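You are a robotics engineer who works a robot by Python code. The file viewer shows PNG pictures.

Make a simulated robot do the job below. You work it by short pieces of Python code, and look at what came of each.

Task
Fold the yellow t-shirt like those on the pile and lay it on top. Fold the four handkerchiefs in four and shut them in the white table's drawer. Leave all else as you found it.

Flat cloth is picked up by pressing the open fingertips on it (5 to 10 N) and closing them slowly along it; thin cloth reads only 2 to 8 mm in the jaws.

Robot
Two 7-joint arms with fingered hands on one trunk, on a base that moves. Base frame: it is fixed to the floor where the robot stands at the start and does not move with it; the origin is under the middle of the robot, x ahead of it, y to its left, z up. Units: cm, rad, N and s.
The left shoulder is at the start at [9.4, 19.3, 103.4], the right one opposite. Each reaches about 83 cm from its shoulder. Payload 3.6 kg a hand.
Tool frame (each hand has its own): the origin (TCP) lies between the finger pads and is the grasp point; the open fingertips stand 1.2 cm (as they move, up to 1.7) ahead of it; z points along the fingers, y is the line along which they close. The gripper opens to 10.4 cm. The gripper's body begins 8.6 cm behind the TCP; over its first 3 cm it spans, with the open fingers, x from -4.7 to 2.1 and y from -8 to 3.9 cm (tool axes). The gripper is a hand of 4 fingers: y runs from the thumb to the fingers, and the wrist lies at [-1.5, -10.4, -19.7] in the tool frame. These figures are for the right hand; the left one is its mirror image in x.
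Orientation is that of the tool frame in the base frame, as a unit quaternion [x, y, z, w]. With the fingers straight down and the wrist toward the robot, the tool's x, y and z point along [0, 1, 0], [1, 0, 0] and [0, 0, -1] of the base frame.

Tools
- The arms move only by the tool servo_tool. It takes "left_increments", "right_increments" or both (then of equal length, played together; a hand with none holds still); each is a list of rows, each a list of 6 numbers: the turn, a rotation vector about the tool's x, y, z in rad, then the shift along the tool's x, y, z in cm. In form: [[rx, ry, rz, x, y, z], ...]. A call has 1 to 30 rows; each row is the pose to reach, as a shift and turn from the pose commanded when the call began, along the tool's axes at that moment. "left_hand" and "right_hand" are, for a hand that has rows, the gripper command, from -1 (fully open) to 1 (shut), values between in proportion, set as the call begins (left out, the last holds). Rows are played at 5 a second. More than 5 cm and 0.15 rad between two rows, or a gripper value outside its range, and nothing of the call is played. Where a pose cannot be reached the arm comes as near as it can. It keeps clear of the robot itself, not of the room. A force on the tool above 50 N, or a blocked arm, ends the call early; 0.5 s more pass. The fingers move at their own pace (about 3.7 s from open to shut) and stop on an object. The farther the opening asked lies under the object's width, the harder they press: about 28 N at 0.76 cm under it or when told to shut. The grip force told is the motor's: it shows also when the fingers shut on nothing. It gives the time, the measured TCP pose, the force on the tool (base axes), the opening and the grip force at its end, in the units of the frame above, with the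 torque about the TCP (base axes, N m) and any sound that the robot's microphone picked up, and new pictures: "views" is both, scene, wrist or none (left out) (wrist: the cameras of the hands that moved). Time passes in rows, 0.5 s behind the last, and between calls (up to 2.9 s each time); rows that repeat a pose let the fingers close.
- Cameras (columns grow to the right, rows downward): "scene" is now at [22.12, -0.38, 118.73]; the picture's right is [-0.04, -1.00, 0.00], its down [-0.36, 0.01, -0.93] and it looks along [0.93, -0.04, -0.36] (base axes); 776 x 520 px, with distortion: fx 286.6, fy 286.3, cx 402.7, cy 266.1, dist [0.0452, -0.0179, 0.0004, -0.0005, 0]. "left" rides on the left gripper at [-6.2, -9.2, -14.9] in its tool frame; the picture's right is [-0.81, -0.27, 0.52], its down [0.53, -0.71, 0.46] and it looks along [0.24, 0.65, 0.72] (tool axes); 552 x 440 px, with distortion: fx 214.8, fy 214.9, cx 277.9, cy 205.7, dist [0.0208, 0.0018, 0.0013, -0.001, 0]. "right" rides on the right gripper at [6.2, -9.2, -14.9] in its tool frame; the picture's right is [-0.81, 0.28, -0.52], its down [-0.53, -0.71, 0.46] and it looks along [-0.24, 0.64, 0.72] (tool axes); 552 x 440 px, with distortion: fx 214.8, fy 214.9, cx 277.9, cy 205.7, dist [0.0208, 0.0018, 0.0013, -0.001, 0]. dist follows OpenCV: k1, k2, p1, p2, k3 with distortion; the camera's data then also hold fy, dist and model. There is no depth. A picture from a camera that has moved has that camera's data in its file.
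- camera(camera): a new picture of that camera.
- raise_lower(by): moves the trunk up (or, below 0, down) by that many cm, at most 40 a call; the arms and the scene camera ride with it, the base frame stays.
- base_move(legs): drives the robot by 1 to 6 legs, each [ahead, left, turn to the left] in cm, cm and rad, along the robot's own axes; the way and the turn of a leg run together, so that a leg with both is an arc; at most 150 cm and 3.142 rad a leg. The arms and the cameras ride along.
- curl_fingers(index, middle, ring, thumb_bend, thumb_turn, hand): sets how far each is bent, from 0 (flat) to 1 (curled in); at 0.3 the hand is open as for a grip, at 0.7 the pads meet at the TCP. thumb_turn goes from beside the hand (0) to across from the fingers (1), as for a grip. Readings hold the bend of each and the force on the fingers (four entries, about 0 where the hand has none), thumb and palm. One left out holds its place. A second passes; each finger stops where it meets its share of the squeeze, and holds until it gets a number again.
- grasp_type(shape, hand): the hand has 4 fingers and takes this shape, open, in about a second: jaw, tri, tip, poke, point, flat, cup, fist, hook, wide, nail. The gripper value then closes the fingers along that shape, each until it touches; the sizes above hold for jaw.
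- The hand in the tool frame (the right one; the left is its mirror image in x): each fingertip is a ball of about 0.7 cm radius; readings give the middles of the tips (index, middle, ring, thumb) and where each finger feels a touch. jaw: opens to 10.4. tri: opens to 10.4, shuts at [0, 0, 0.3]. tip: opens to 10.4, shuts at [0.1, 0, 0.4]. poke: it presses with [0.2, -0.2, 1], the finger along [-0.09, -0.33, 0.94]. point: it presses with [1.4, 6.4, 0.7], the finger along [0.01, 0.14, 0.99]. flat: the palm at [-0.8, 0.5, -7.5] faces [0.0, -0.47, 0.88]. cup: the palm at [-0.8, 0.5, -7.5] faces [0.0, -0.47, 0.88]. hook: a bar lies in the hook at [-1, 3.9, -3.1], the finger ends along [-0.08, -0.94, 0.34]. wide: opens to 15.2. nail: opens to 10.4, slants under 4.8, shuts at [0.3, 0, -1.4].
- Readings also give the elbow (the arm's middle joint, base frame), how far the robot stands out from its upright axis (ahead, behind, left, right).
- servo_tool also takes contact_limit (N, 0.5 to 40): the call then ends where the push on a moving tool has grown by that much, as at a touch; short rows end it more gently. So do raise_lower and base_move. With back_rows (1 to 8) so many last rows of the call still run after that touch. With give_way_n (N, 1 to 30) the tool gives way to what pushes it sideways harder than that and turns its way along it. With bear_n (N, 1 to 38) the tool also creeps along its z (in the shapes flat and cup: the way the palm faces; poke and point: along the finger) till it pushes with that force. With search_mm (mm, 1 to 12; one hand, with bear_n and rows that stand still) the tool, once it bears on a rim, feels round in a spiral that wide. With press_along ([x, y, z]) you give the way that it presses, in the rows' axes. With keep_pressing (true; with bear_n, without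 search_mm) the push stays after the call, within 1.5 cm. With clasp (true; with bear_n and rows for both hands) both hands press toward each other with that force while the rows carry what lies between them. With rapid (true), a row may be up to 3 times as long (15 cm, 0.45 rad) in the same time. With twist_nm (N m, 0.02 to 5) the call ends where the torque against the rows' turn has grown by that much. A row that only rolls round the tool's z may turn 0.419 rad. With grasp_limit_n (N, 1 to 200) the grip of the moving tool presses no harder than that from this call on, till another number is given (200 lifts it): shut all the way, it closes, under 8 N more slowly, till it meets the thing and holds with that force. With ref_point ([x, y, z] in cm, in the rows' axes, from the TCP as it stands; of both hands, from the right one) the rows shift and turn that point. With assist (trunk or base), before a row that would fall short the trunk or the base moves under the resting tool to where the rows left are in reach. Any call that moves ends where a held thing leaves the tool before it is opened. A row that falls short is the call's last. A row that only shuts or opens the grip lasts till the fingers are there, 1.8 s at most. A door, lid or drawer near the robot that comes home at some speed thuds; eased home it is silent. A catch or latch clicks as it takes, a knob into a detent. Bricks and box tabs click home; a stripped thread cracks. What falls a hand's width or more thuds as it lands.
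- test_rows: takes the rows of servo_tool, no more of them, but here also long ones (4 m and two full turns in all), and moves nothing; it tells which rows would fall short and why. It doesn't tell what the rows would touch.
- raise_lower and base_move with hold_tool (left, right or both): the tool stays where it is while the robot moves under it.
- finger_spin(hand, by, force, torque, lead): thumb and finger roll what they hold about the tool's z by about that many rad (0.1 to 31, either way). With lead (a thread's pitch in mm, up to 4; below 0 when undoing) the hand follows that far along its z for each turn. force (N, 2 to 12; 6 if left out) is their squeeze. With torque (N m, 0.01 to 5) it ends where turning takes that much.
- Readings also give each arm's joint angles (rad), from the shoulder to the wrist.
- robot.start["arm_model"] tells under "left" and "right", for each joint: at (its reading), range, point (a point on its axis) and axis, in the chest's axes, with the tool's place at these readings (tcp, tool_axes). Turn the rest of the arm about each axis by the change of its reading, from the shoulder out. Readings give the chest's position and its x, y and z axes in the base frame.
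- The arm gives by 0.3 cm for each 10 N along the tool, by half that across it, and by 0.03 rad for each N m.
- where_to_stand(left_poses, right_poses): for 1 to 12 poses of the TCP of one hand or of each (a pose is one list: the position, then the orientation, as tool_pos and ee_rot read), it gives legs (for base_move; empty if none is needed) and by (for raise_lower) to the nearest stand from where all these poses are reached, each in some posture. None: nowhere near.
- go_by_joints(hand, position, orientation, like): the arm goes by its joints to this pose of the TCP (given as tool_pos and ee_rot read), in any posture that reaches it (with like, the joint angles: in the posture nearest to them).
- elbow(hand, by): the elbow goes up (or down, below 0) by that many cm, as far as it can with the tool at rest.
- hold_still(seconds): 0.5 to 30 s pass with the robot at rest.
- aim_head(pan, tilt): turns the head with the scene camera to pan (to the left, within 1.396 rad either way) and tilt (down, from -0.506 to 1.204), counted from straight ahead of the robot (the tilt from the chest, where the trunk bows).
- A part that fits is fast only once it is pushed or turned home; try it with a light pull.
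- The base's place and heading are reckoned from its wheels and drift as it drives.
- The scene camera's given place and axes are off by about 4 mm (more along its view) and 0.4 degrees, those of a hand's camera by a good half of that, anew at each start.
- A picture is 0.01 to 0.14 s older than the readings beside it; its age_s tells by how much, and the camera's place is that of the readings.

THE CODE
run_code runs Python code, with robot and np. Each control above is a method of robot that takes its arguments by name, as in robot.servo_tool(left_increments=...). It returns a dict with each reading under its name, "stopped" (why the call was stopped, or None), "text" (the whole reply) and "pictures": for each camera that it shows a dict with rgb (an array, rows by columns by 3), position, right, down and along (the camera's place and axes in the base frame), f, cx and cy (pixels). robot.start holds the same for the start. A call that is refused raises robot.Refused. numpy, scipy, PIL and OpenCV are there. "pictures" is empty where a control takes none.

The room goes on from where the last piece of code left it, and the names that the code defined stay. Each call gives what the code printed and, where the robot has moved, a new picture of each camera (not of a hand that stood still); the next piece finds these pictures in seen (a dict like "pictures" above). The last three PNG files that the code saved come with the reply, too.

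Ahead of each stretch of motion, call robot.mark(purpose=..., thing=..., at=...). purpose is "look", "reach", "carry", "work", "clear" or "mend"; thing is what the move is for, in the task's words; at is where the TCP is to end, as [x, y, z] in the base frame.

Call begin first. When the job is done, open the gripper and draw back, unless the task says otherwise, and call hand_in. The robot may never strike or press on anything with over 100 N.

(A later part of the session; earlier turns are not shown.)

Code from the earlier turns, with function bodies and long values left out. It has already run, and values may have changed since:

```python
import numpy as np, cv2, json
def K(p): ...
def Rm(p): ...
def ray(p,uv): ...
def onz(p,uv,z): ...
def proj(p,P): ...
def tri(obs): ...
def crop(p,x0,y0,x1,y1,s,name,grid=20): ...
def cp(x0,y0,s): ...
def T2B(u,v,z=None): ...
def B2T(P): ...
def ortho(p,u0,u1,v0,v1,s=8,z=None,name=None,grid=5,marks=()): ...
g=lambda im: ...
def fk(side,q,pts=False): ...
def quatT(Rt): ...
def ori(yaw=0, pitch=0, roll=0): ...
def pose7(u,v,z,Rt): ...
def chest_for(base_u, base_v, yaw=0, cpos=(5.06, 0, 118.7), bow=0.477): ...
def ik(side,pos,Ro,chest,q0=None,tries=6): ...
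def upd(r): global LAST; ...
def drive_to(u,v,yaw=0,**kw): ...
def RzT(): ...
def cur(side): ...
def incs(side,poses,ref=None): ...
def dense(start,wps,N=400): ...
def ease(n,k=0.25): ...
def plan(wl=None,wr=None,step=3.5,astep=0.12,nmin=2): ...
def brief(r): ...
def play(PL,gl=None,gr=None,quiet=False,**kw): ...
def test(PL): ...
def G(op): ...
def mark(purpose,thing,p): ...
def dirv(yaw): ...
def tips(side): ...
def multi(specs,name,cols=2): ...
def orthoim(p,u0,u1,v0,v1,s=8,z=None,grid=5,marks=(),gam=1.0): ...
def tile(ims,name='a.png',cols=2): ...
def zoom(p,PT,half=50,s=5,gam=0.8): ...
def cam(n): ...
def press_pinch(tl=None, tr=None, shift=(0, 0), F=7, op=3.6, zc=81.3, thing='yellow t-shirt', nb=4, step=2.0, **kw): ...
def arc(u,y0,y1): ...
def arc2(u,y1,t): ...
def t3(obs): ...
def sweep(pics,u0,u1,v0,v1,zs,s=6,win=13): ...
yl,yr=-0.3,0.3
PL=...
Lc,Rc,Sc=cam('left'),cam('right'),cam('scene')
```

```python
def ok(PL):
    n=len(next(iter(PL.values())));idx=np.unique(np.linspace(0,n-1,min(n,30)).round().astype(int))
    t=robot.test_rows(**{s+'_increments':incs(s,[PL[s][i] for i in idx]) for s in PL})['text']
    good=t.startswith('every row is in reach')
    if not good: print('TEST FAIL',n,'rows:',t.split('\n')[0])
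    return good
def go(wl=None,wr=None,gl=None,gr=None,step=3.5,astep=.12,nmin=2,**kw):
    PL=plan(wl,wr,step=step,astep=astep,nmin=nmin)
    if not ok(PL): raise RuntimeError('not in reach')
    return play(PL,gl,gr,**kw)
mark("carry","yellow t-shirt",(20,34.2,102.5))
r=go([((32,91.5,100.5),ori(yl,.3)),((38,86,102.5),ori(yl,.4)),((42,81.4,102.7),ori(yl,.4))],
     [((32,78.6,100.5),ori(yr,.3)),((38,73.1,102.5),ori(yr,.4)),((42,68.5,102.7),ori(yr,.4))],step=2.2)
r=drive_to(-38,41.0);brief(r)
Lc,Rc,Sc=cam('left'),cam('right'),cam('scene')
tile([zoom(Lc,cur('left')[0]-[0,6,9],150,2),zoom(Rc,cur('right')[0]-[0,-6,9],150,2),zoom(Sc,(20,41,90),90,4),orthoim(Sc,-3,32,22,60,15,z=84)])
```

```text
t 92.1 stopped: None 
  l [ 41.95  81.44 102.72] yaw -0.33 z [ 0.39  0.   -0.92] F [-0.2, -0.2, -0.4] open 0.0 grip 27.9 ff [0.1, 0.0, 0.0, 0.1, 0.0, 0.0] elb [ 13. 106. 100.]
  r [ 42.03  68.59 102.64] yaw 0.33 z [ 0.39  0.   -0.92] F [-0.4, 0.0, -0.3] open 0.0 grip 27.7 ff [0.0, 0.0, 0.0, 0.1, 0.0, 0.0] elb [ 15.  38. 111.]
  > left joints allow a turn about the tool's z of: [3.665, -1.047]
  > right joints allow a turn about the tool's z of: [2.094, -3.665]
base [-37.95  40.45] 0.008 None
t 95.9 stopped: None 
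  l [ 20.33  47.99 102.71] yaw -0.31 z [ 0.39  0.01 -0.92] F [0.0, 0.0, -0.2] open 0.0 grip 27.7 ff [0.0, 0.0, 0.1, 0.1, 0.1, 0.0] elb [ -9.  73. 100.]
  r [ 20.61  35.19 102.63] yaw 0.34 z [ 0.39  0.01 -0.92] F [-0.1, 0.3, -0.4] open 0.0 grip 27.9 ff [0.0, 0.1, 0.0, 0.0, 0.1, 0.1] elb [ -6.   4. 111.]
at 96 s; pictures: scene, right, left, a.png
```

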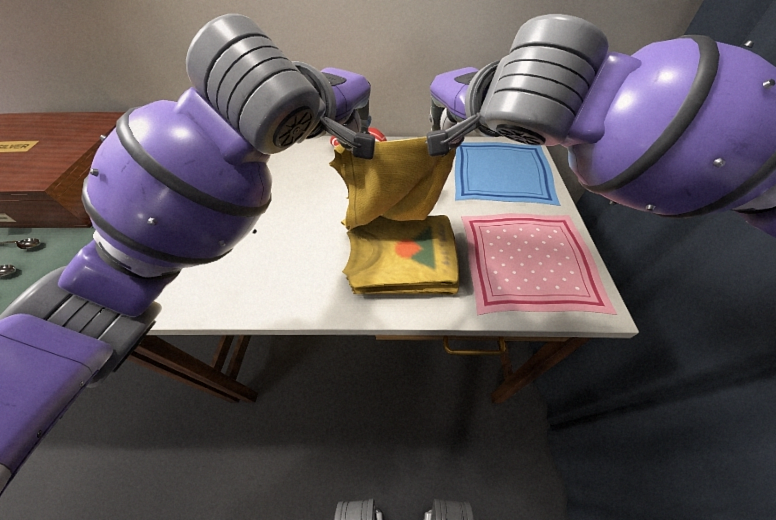

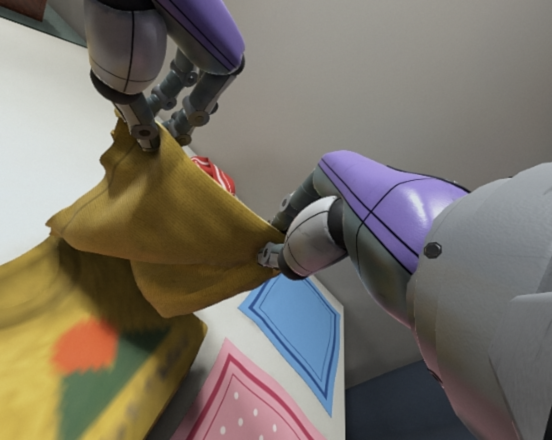

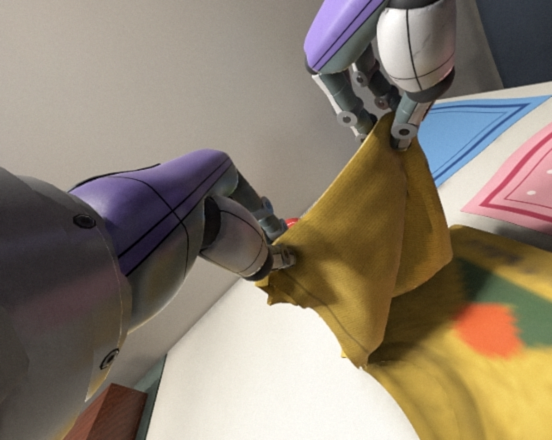

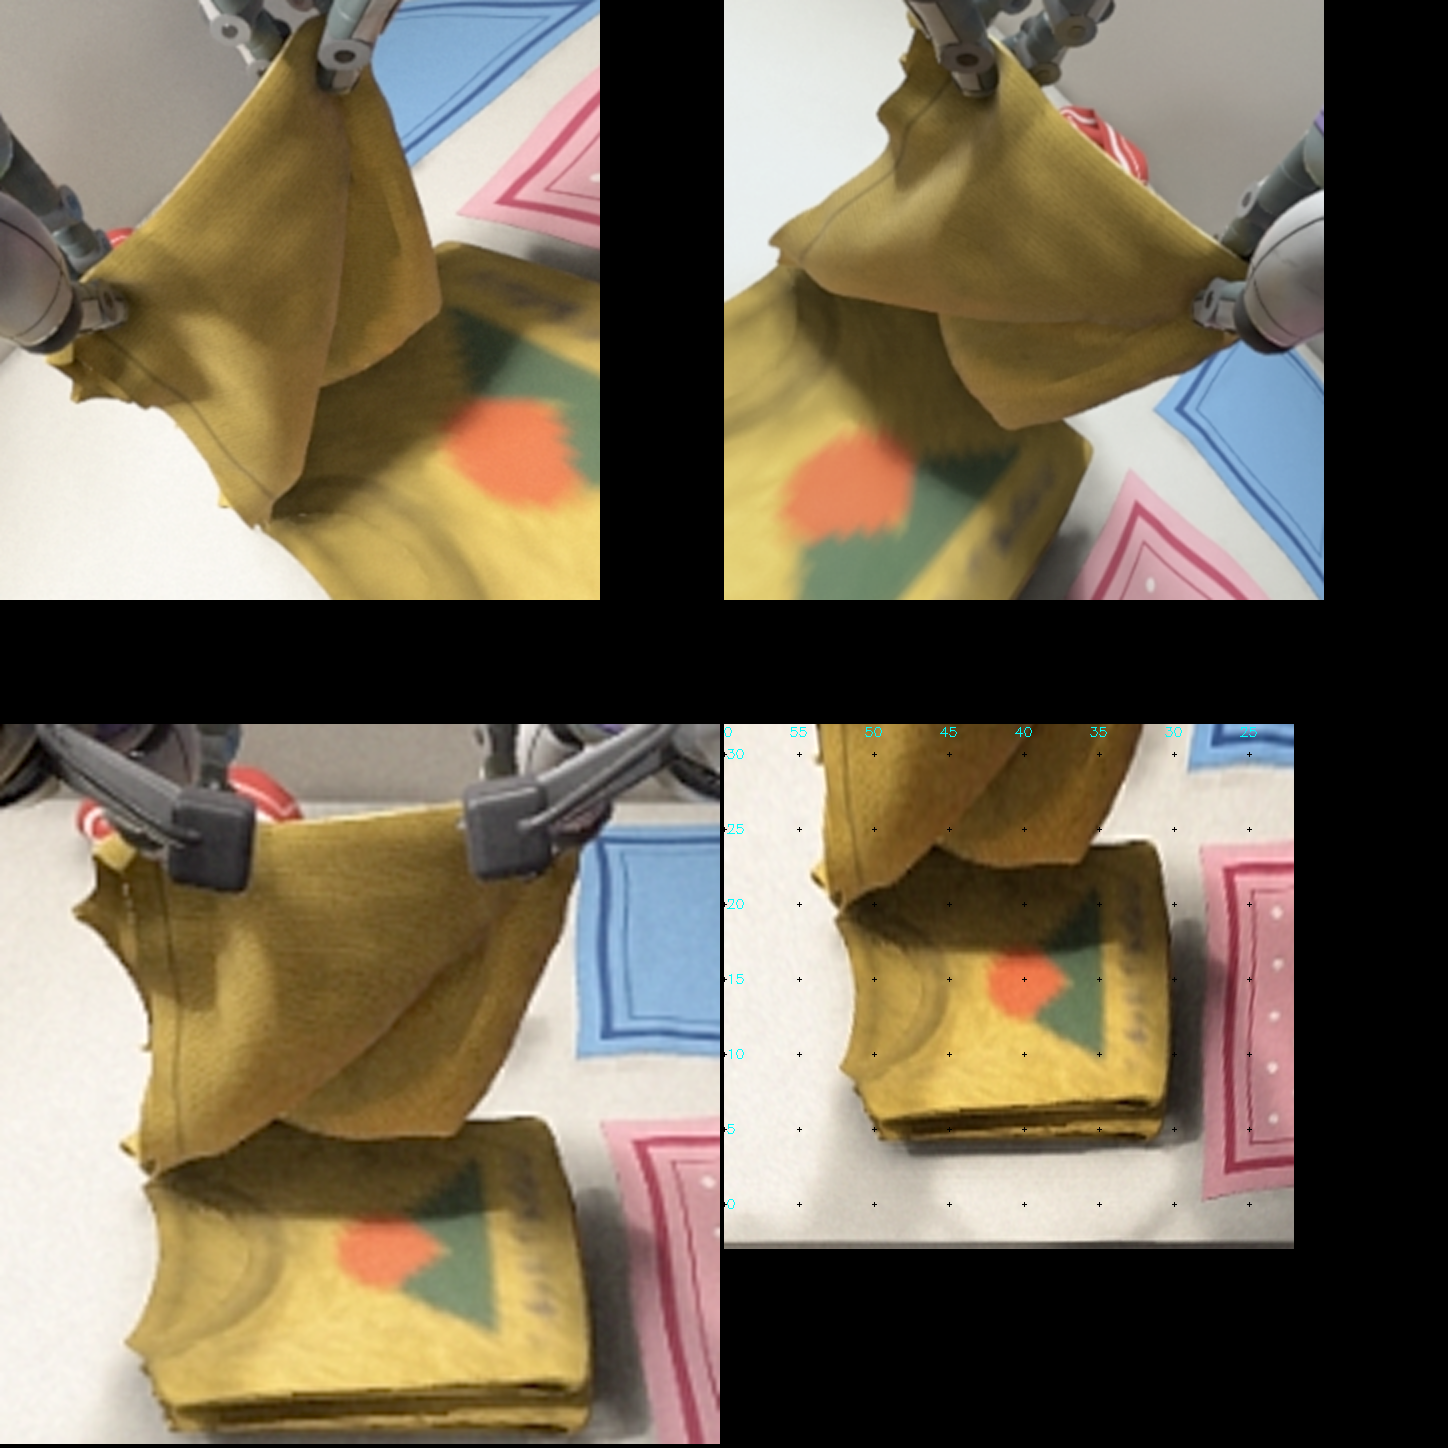

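```python
Lc,Rc,Sc=seen['left'],seen['right'],seen['scene']
crop(Lc,240,90,480,400,3,'a.png');crop(Rc,20,100,300,350,3,'b.png');crop(Sc,320,125,480,310,5,'c.png',grid=10)
```

```text
at 96 s; pictures: a.png, b.png, c.png
```

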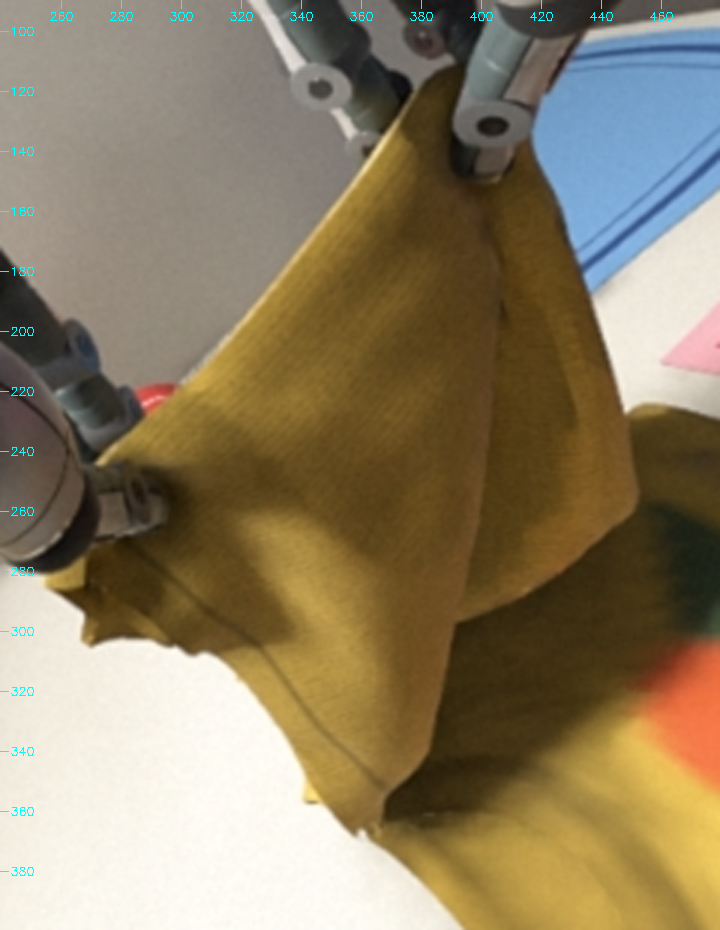

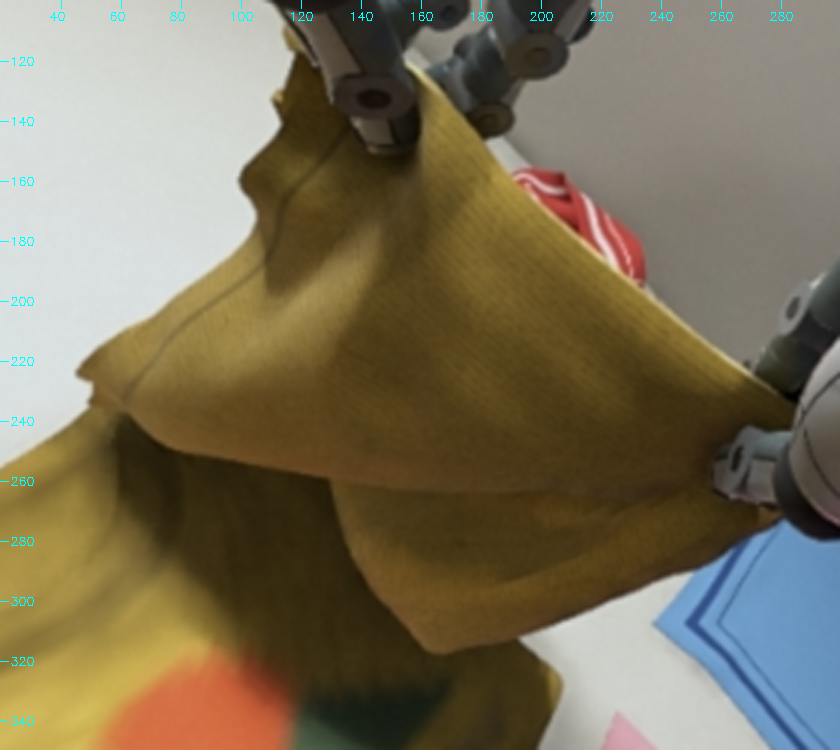

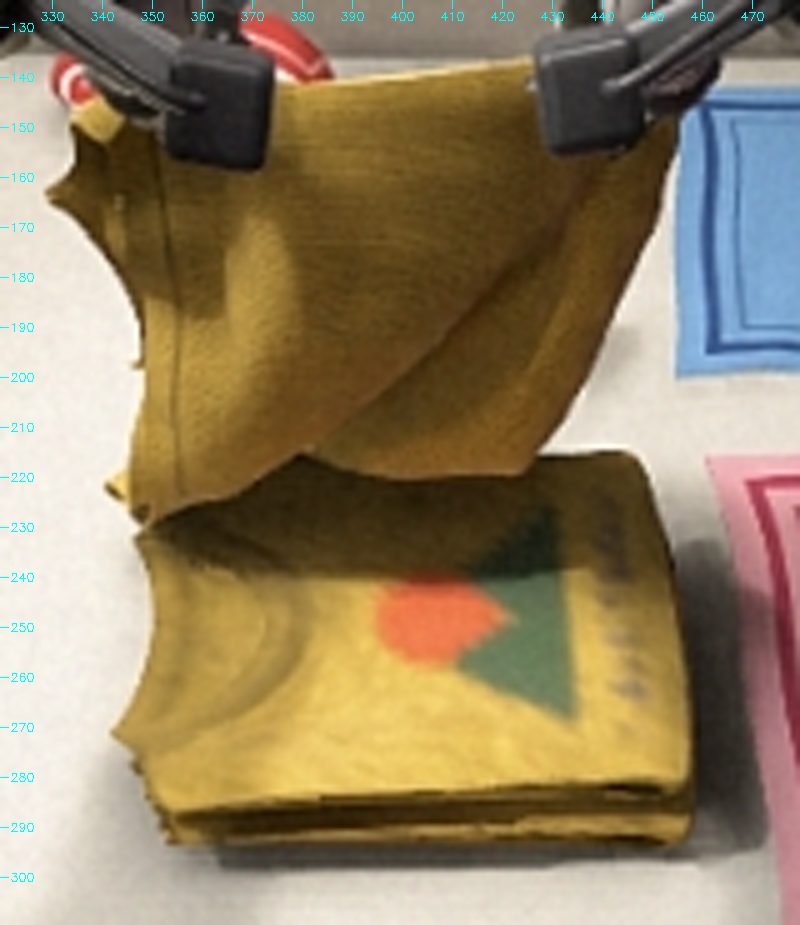

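```python
print('fold low corner',t3([(Lc,(451,258)),(Rc,(165,317)),(Sc,(425,219))]))
print('hem low corner',t3([(Lc,(358,367)),(Rc,(46,224)),(Sc,(348,228))]))
print('hem stitch low',t3([(Lc,(368,352)),(Rc,(61,233)),(Sc,(355,224))]))
print('collar low tip',t3([(Lc,(342,356)),(Sc,(341,222))]))
print('collar up tip',t3([(Lc,(268,304)),(Rc,(111,133)),(Sc,(329,163))]))
print('pile far right',t3([(Lc,(455,225)),(Rc,(206,328)),(Sc,(446,216))]))
print('pile collar far tip',t3([(Lc,(366,367)),(Rc,(51,234)),(Sc,(347,232))]))
```

```text
fold low corner (array([19.87, 36.8 , 86.92]), [0.15, 0.3, 0.44])
hem low corner (array([18.71, 52.26, 85.92]), [0.22, 0.26, 0.44])
hem stitch low (array([18.56, 50.38, 87.  ]), [0.16, 0.14, 0.12])
collar low tip (array([22.45, 54.26, 83.36]), [0.01, 0.01])
collar up tip (array([22.02, 53.63, 97.86]), [0.08, 0.4, 0.33])
pile far right (array([24.92, 31.49, 82.9 ]), [0.05, 0.31, 0.26])
pile collar far tip (array([19.85, 52.59, 83.13]), [0.22, 0.11, 0.13])
at 96 s; pictures: none, as the robot has not moved
```

```python
mark("carry","yellow t-shirt",(24,34.4,105.5))
r=go([((21,47.9,105),None),((24,47.4,105.7),ori(yl,.45))],[((21.2,35,105),None),((24,34.3,105.5),ori(yr,.45))],step=1.0)
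Lc,Rc,Sc=cam('left'),cam('right'),cam('scene')
crop(Lc,240,90,480,400,3,'a.png');crop(Rc,20,100,300,350,3,'b.png');crop(Sc,320,100,480,310,4,'c.png',grid=10)
```

```text
t 98.2 stopped: None 
  l [ 24.02  47.34 105.66] yaw -0.34 z [ 0.43  0.   -0.9 ] F [0.0, -0.6, -0.2] open 0.0 grip 27.9 ff [0.1, 0.0, 0.0, 0.0, 0.0, 0.0] elb [ -7.  71. 102.]
  r [ 23.96  34.23 105.5 ] yaw 0.33 z [ 0.43  0.   -0.9 ] F [-0.3, 0.7, -0.5] open 0.0 grip 28.0 ff [0.0, 0.1, 0.0, 0.1, 0.1, 0.0] elb [ -5.   4. 112.]
  > left joints allow a turn about the tool's z of: [3.491, -1.222]
  > right joints allow a turn about the tool's z of: [2.269, -3.491]
at 99 s; pictures: scene, right, left, a.png, b.png, c.png
```

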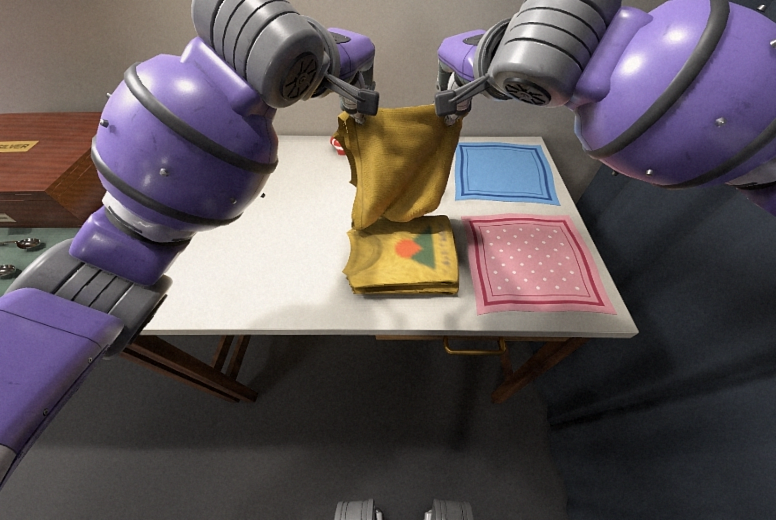

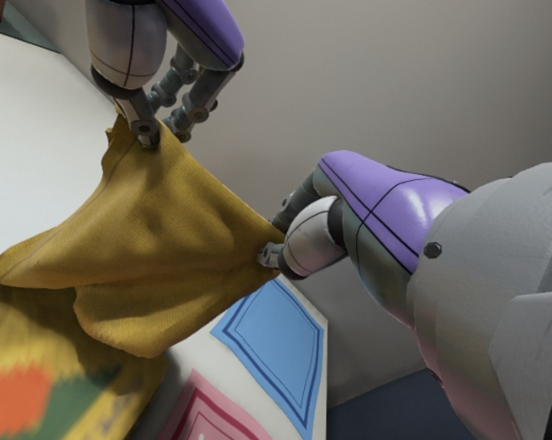

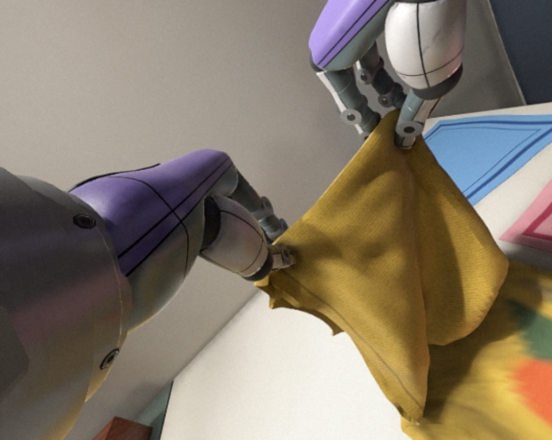

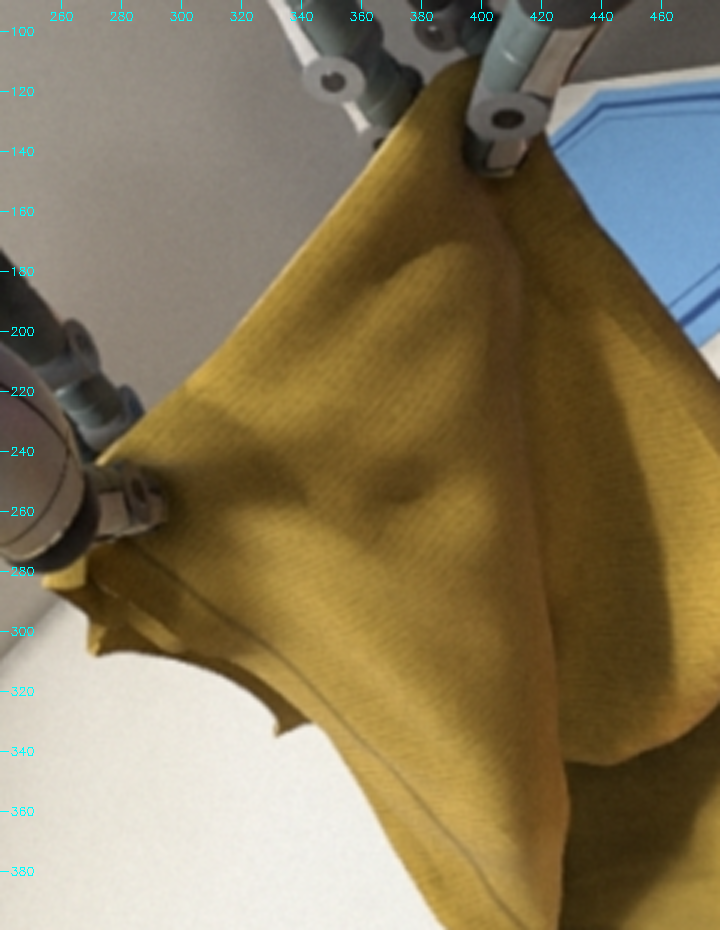

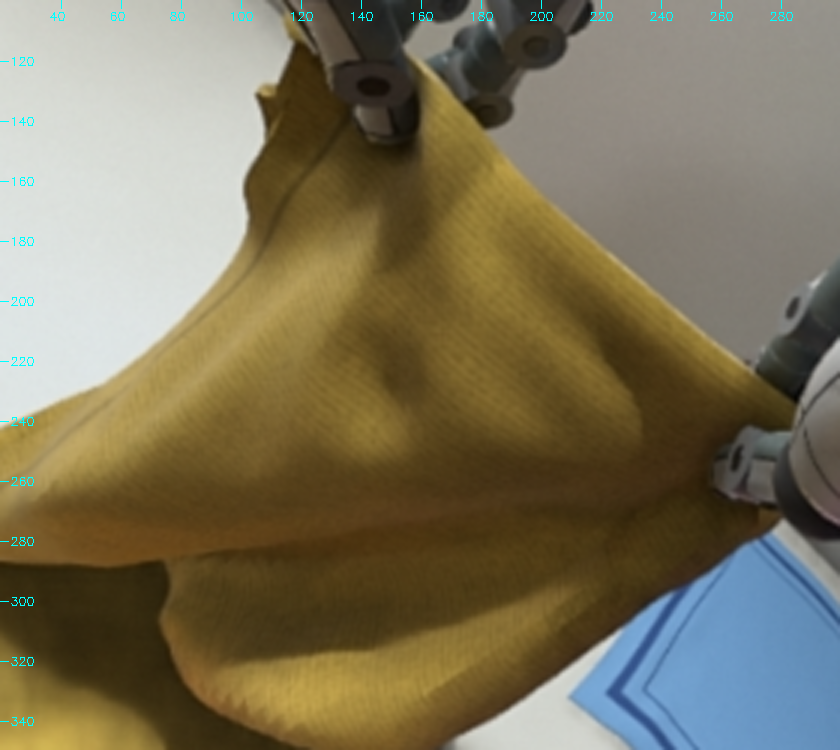

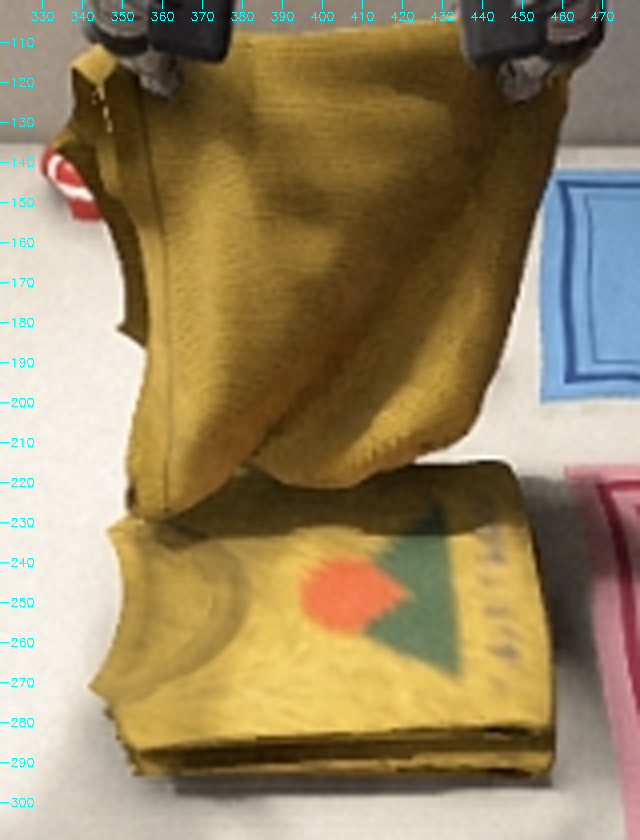

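```python
Lc,Rc,Sc=seen['left'],seen['right'],seen['scene']
print('hem low',t3([(Lc,(415,420)),(Sc,(357,229))]),'collar low tip',t3([(Lc,(332,334)),(Sc,(349,181))]),'fold low',t3([(Lc,(507,265)),(Rc,(153,357)),(Sc,(437,207))]))
mark("mend","yellow t-shirt",(35,76,105.5))
r=drive_to(-27,80.0);brief(r)
Lc,Rc,Sc=cam('left'),cam('right'),cam('scene')
crop(Sc,310,90,490,270,5,'c.png',grid=10)
```

```text
hem low (array([19.28, 50.56, 84.65]), [0.24, 0.24]) collar low tip (array([26.7 , 51.88, 90.86]), [0.02, 0.02]) fold low (array([20.76, 34.26, 89.36]), [0.19, 0.16, 0.15])
base [-27.12  79.15] -0.001 None
t 102.4 stopped: None 
  l [ 34.9   85.87 105.65] yaw -0.34 z [ 0.43 -0.   -0.9 ] F [-0.3, -0.3, -0.5] open 0.0 grip 28.2 ff [0.0, 0.0, 0.1, 0.0, 0.0, 0.0] elb [  5. 110. 102.]
  r [ 34.78  72.76 105.49] yaw 0.33 z [ 0.43 -0.   -0.9 ] F [-0.1, 0.7, -0.6] open 0.0 grip 28.2 ff [0.0, 0.1, 0.0, 0.0, 0.0, 0.0] elb [  5.  43. 112.]
at 103 s; pictures: scene, right, left, c.png
```

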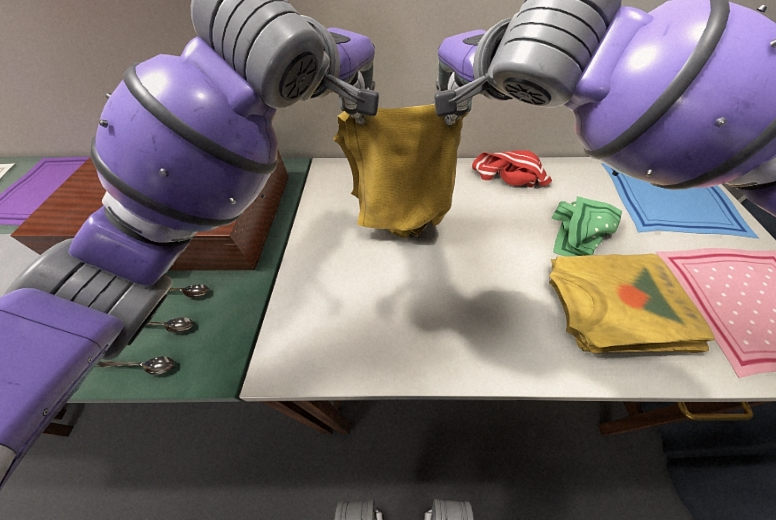

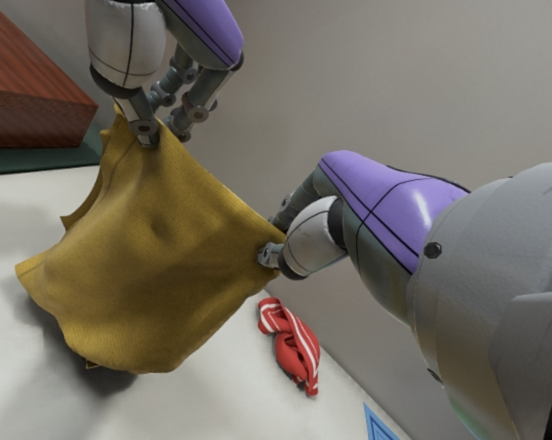

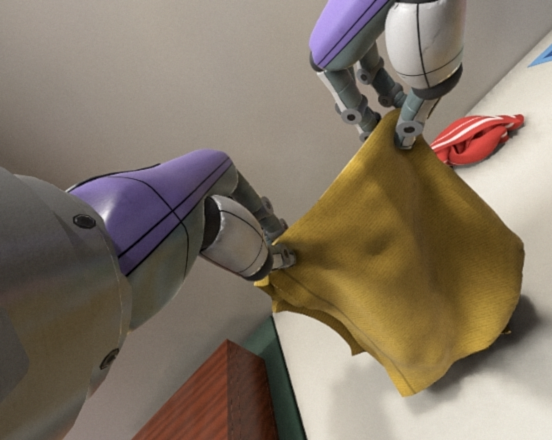

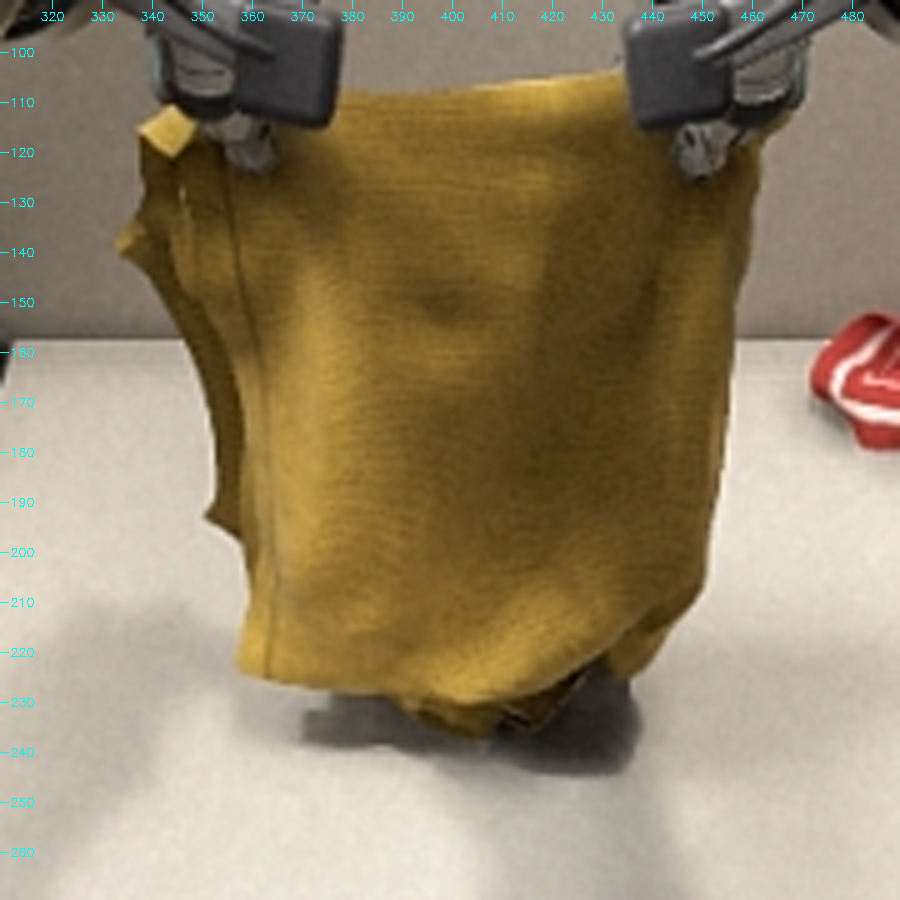

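```python
mark("mend","yellow t-shirt",(24.5,81.9,84))
def lay(v0,v1,y):
    return [((40,(v0+v1)/2,106),ori(y,.45)),((44,v1,104.5),None),((42,v1,100),None),((34,v1,92),ori(y,.5)),((27.5,v1,86),None),((24.5,v1,84),ori(y,.6))]
r=go(lay(85.9,95,yl),lay(72.8,81.9,yr),step=2.2)
Lc,Rc,Sc=cam('left'),cam('right'),cam('scene')
tile([orthoim(Sc,12,58,62,108,14,z=81.5),zoom(Sc,(30,88,82),70,4),zoom(Lc,cur('left')[0]+[5,-6,0],150,2),zoom(Rc,cur('right')[0]+[5,6,0],150,2)])
```

```text
t 109.8 stopped: None 
  l [24.49 94.9  84.1 ] yaw -0.36 z [ 0.56 -0.   -0.83] F [0.0, -0.6, -0.1] open 0.0 grip 28.1 ff [0.0, 0.0, 0.0, 0.1, 0.0, 0.1] elb [-18. 116.  92.]
  r [24.5  81.82 84.03] yaw 0.35 z [ 0.57  0.   -0.82] F [0.0, 0.6, 0.0] open 0.0 grip 28.0 ff [0.0, 0.1, 0.0, 0.0, 0.0, 0.0] elb [ 1. 49. 98.]
  > left joints allow a turn about the tool's z of: [5.061, -1.222]
  > right joints allow a turn about the tool's z of: [2.094, -1.745]
at 110 s; pictures: scene, right, left, a.png
```

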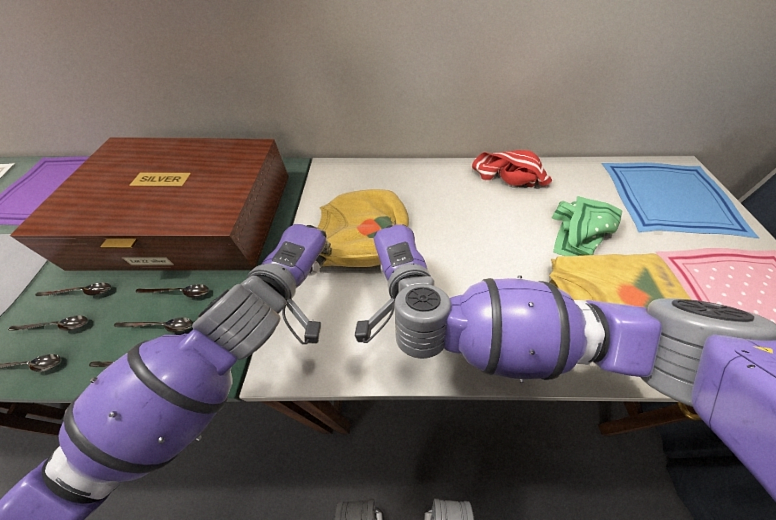

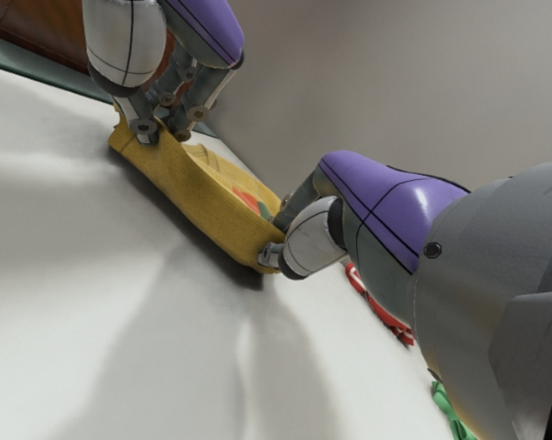

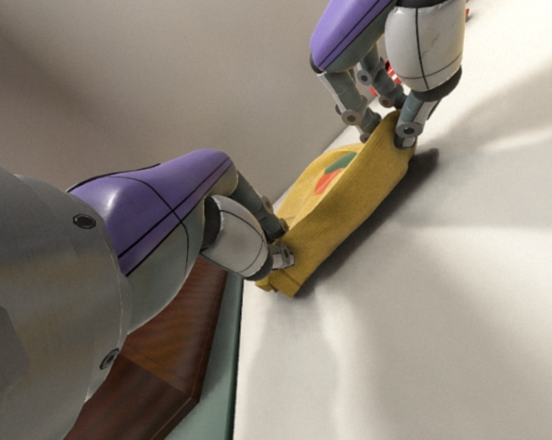

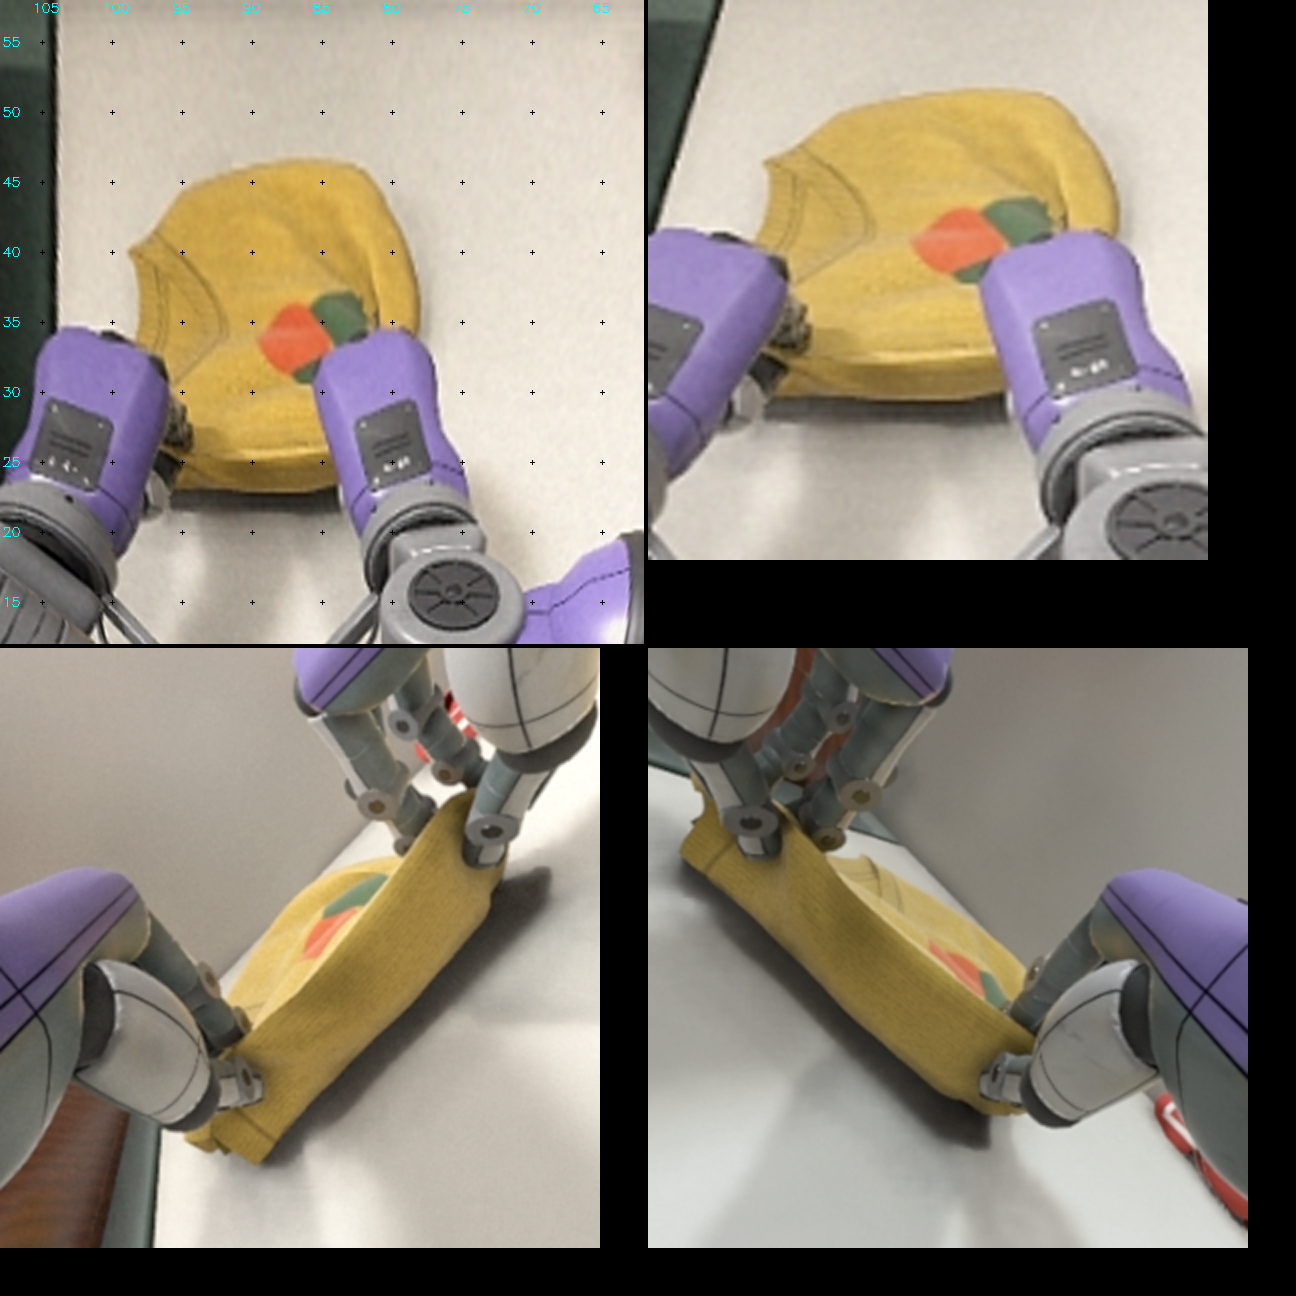

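```python
mark("mend","yellow t-shirt",(21.5,81.9,83.6))
r=go([((21.5,94.95,83.6),None)],[((21.5,81.85,83.6),None)],step=1.0,quiet=True)
mark("clear","yellow t-shirt",(17,76,90))
r=go([((18.5,95.3,84),None)],[((18.5,81.5,84),None)],G(3.6),G(3.6),step=.6,nmin=7,quiet=True)
r=go([((17.5,96,87),None),((19,99,92),ori(-.5,.2))],[((17.5,80,87),None),((19,72,92),ori(.6,.2))],step=2.5)
Lc,Rc,Sc=cam('left'),cam('right'),cam('scene')
tile([orthoim(Sc,12,58,62,108,14,z=81.5),zoom(Sc,(30,88,82),60,5),orthoim(Lc,12,58,62,108,14,z=81.5),orthoim(Rc,12,58,62,108,14,z=81.5)])
```

```text
t 115.3 stopped: None 
  l [18.99 99.   91.97] yaw -0.51 z [ 0.2   0.   -0.98] F [-0.3, 0.0, -0.1] open 3.66 grip 0.2 ff [0.1, 0.0, 0.1, 0.1, 0.0, 0.1] elb [-13. 126. 104.]
  r [19.05 71.94 92.03] yaw 0.62 z [ 0.2   0.   -0.98] F [-0.1, 0.0, -0.1] open 3.51 grip 0.0 ff [0.1, 0.0, 0.0, 0.0, 0.2, 0.0] elb [ -1.  37. 109.]
  > left joints allow a turn about the tool's z of: [3.84, -1.047]
  > right joints allow a turn about the tool's z of: [1.047, -3.84]
at 115 s; pictures: scene, right, left, a.png
```

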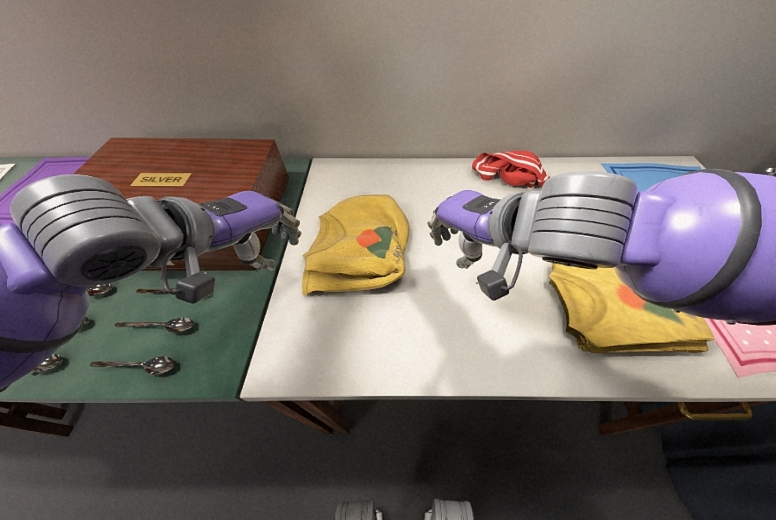

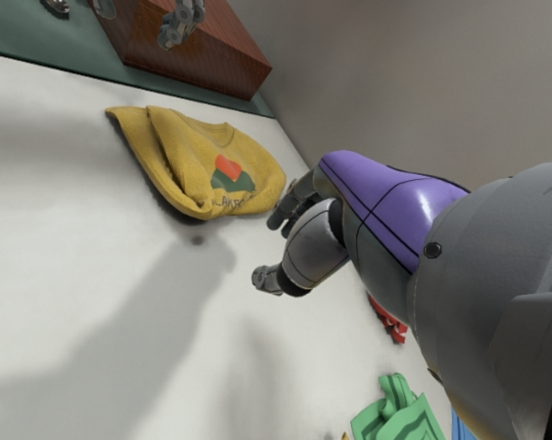

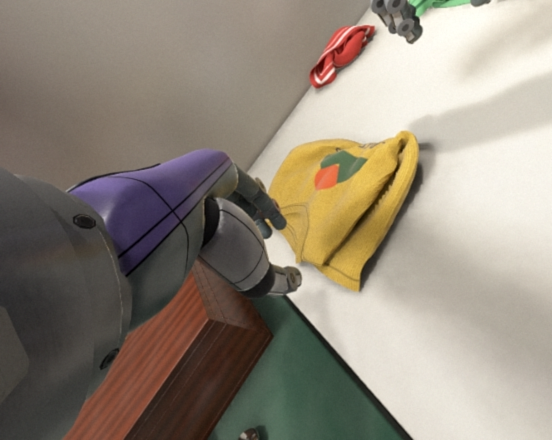

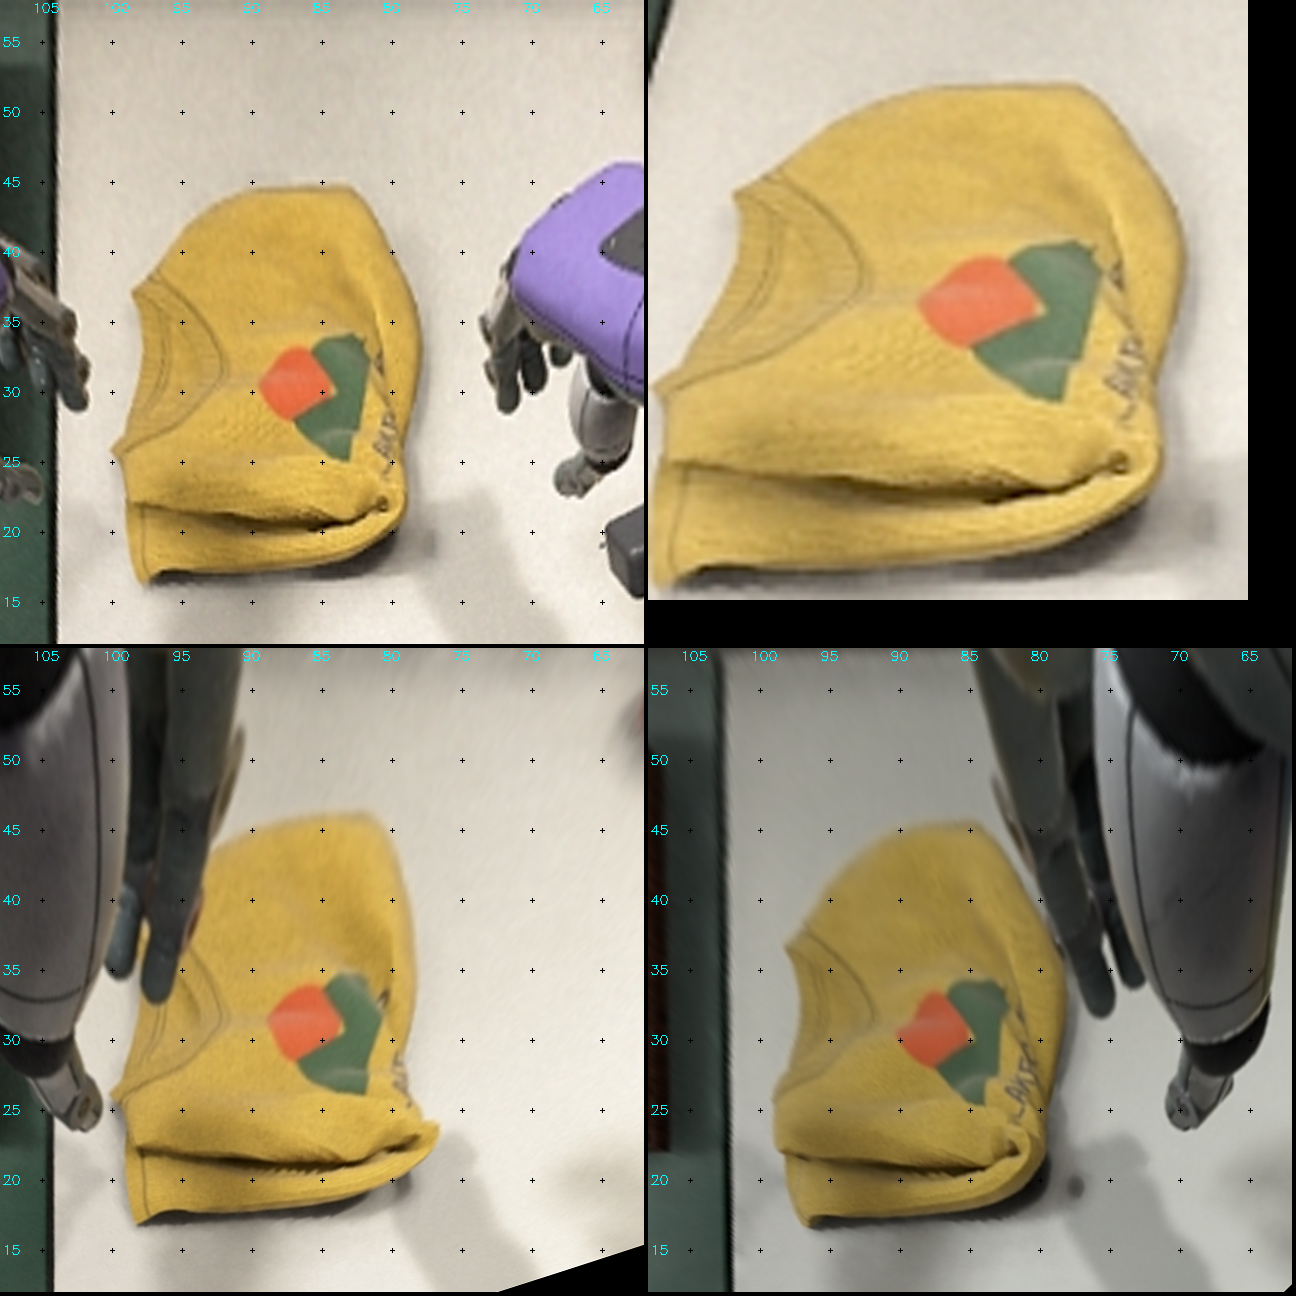

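```python
mark("mend","yellow t-shirt",(23,95.3,87))
r=drive_to(-17,77.5)
yl,yr=-1.3,1.35
r=go([((34,96,91),ori(-.9)),((39.3,93.2,87.5),ori(yl))],[((26,82,91),ori(1.0)),((23,94.5,87.5),ori(yr))],step=3)
Lc,Rc,Sc=cam('left'),cam('right'),cam('scene')
mk=list(tips('left'))+list(tips('right'))
tile([orthoim(Lc,12,50,72,106,16,z=82.5,marks=mk),orthoim(Rc,12,50,72,106,16,z=82.5,marks=mk)])
```

```text
base [-17.05  77.48] 0.003 None
t 119.4 stopped: None 
  l [39.23 93.2  87.52] yaw -1.30 z [-0. -0. -1.] F [-0.6, 0.1, -0.3] open 3.66 grip 0.1 ff [0.1, 0.0, 0.1, 0.0, 0.1, 0.1] elb [ 11. 114. 102.]
  r [23.   94.55 87.51] yaw 1.34 z [-0. -0. -1.] F [-0.2, 0.1, 0.0] open 3.51 grip 0.1 ff [0.1, 0.0, 0.1, 0.0, 0.0, 0.0] elb [ 19.  55. 107.]
  > left joints allow a turn about the tool's z of: [1.396, -1.571]
  > right joints allow a turn about the tool's z of: [1.92, -1.745]
at 119 s; pictures: scene, right, left, a.png
```

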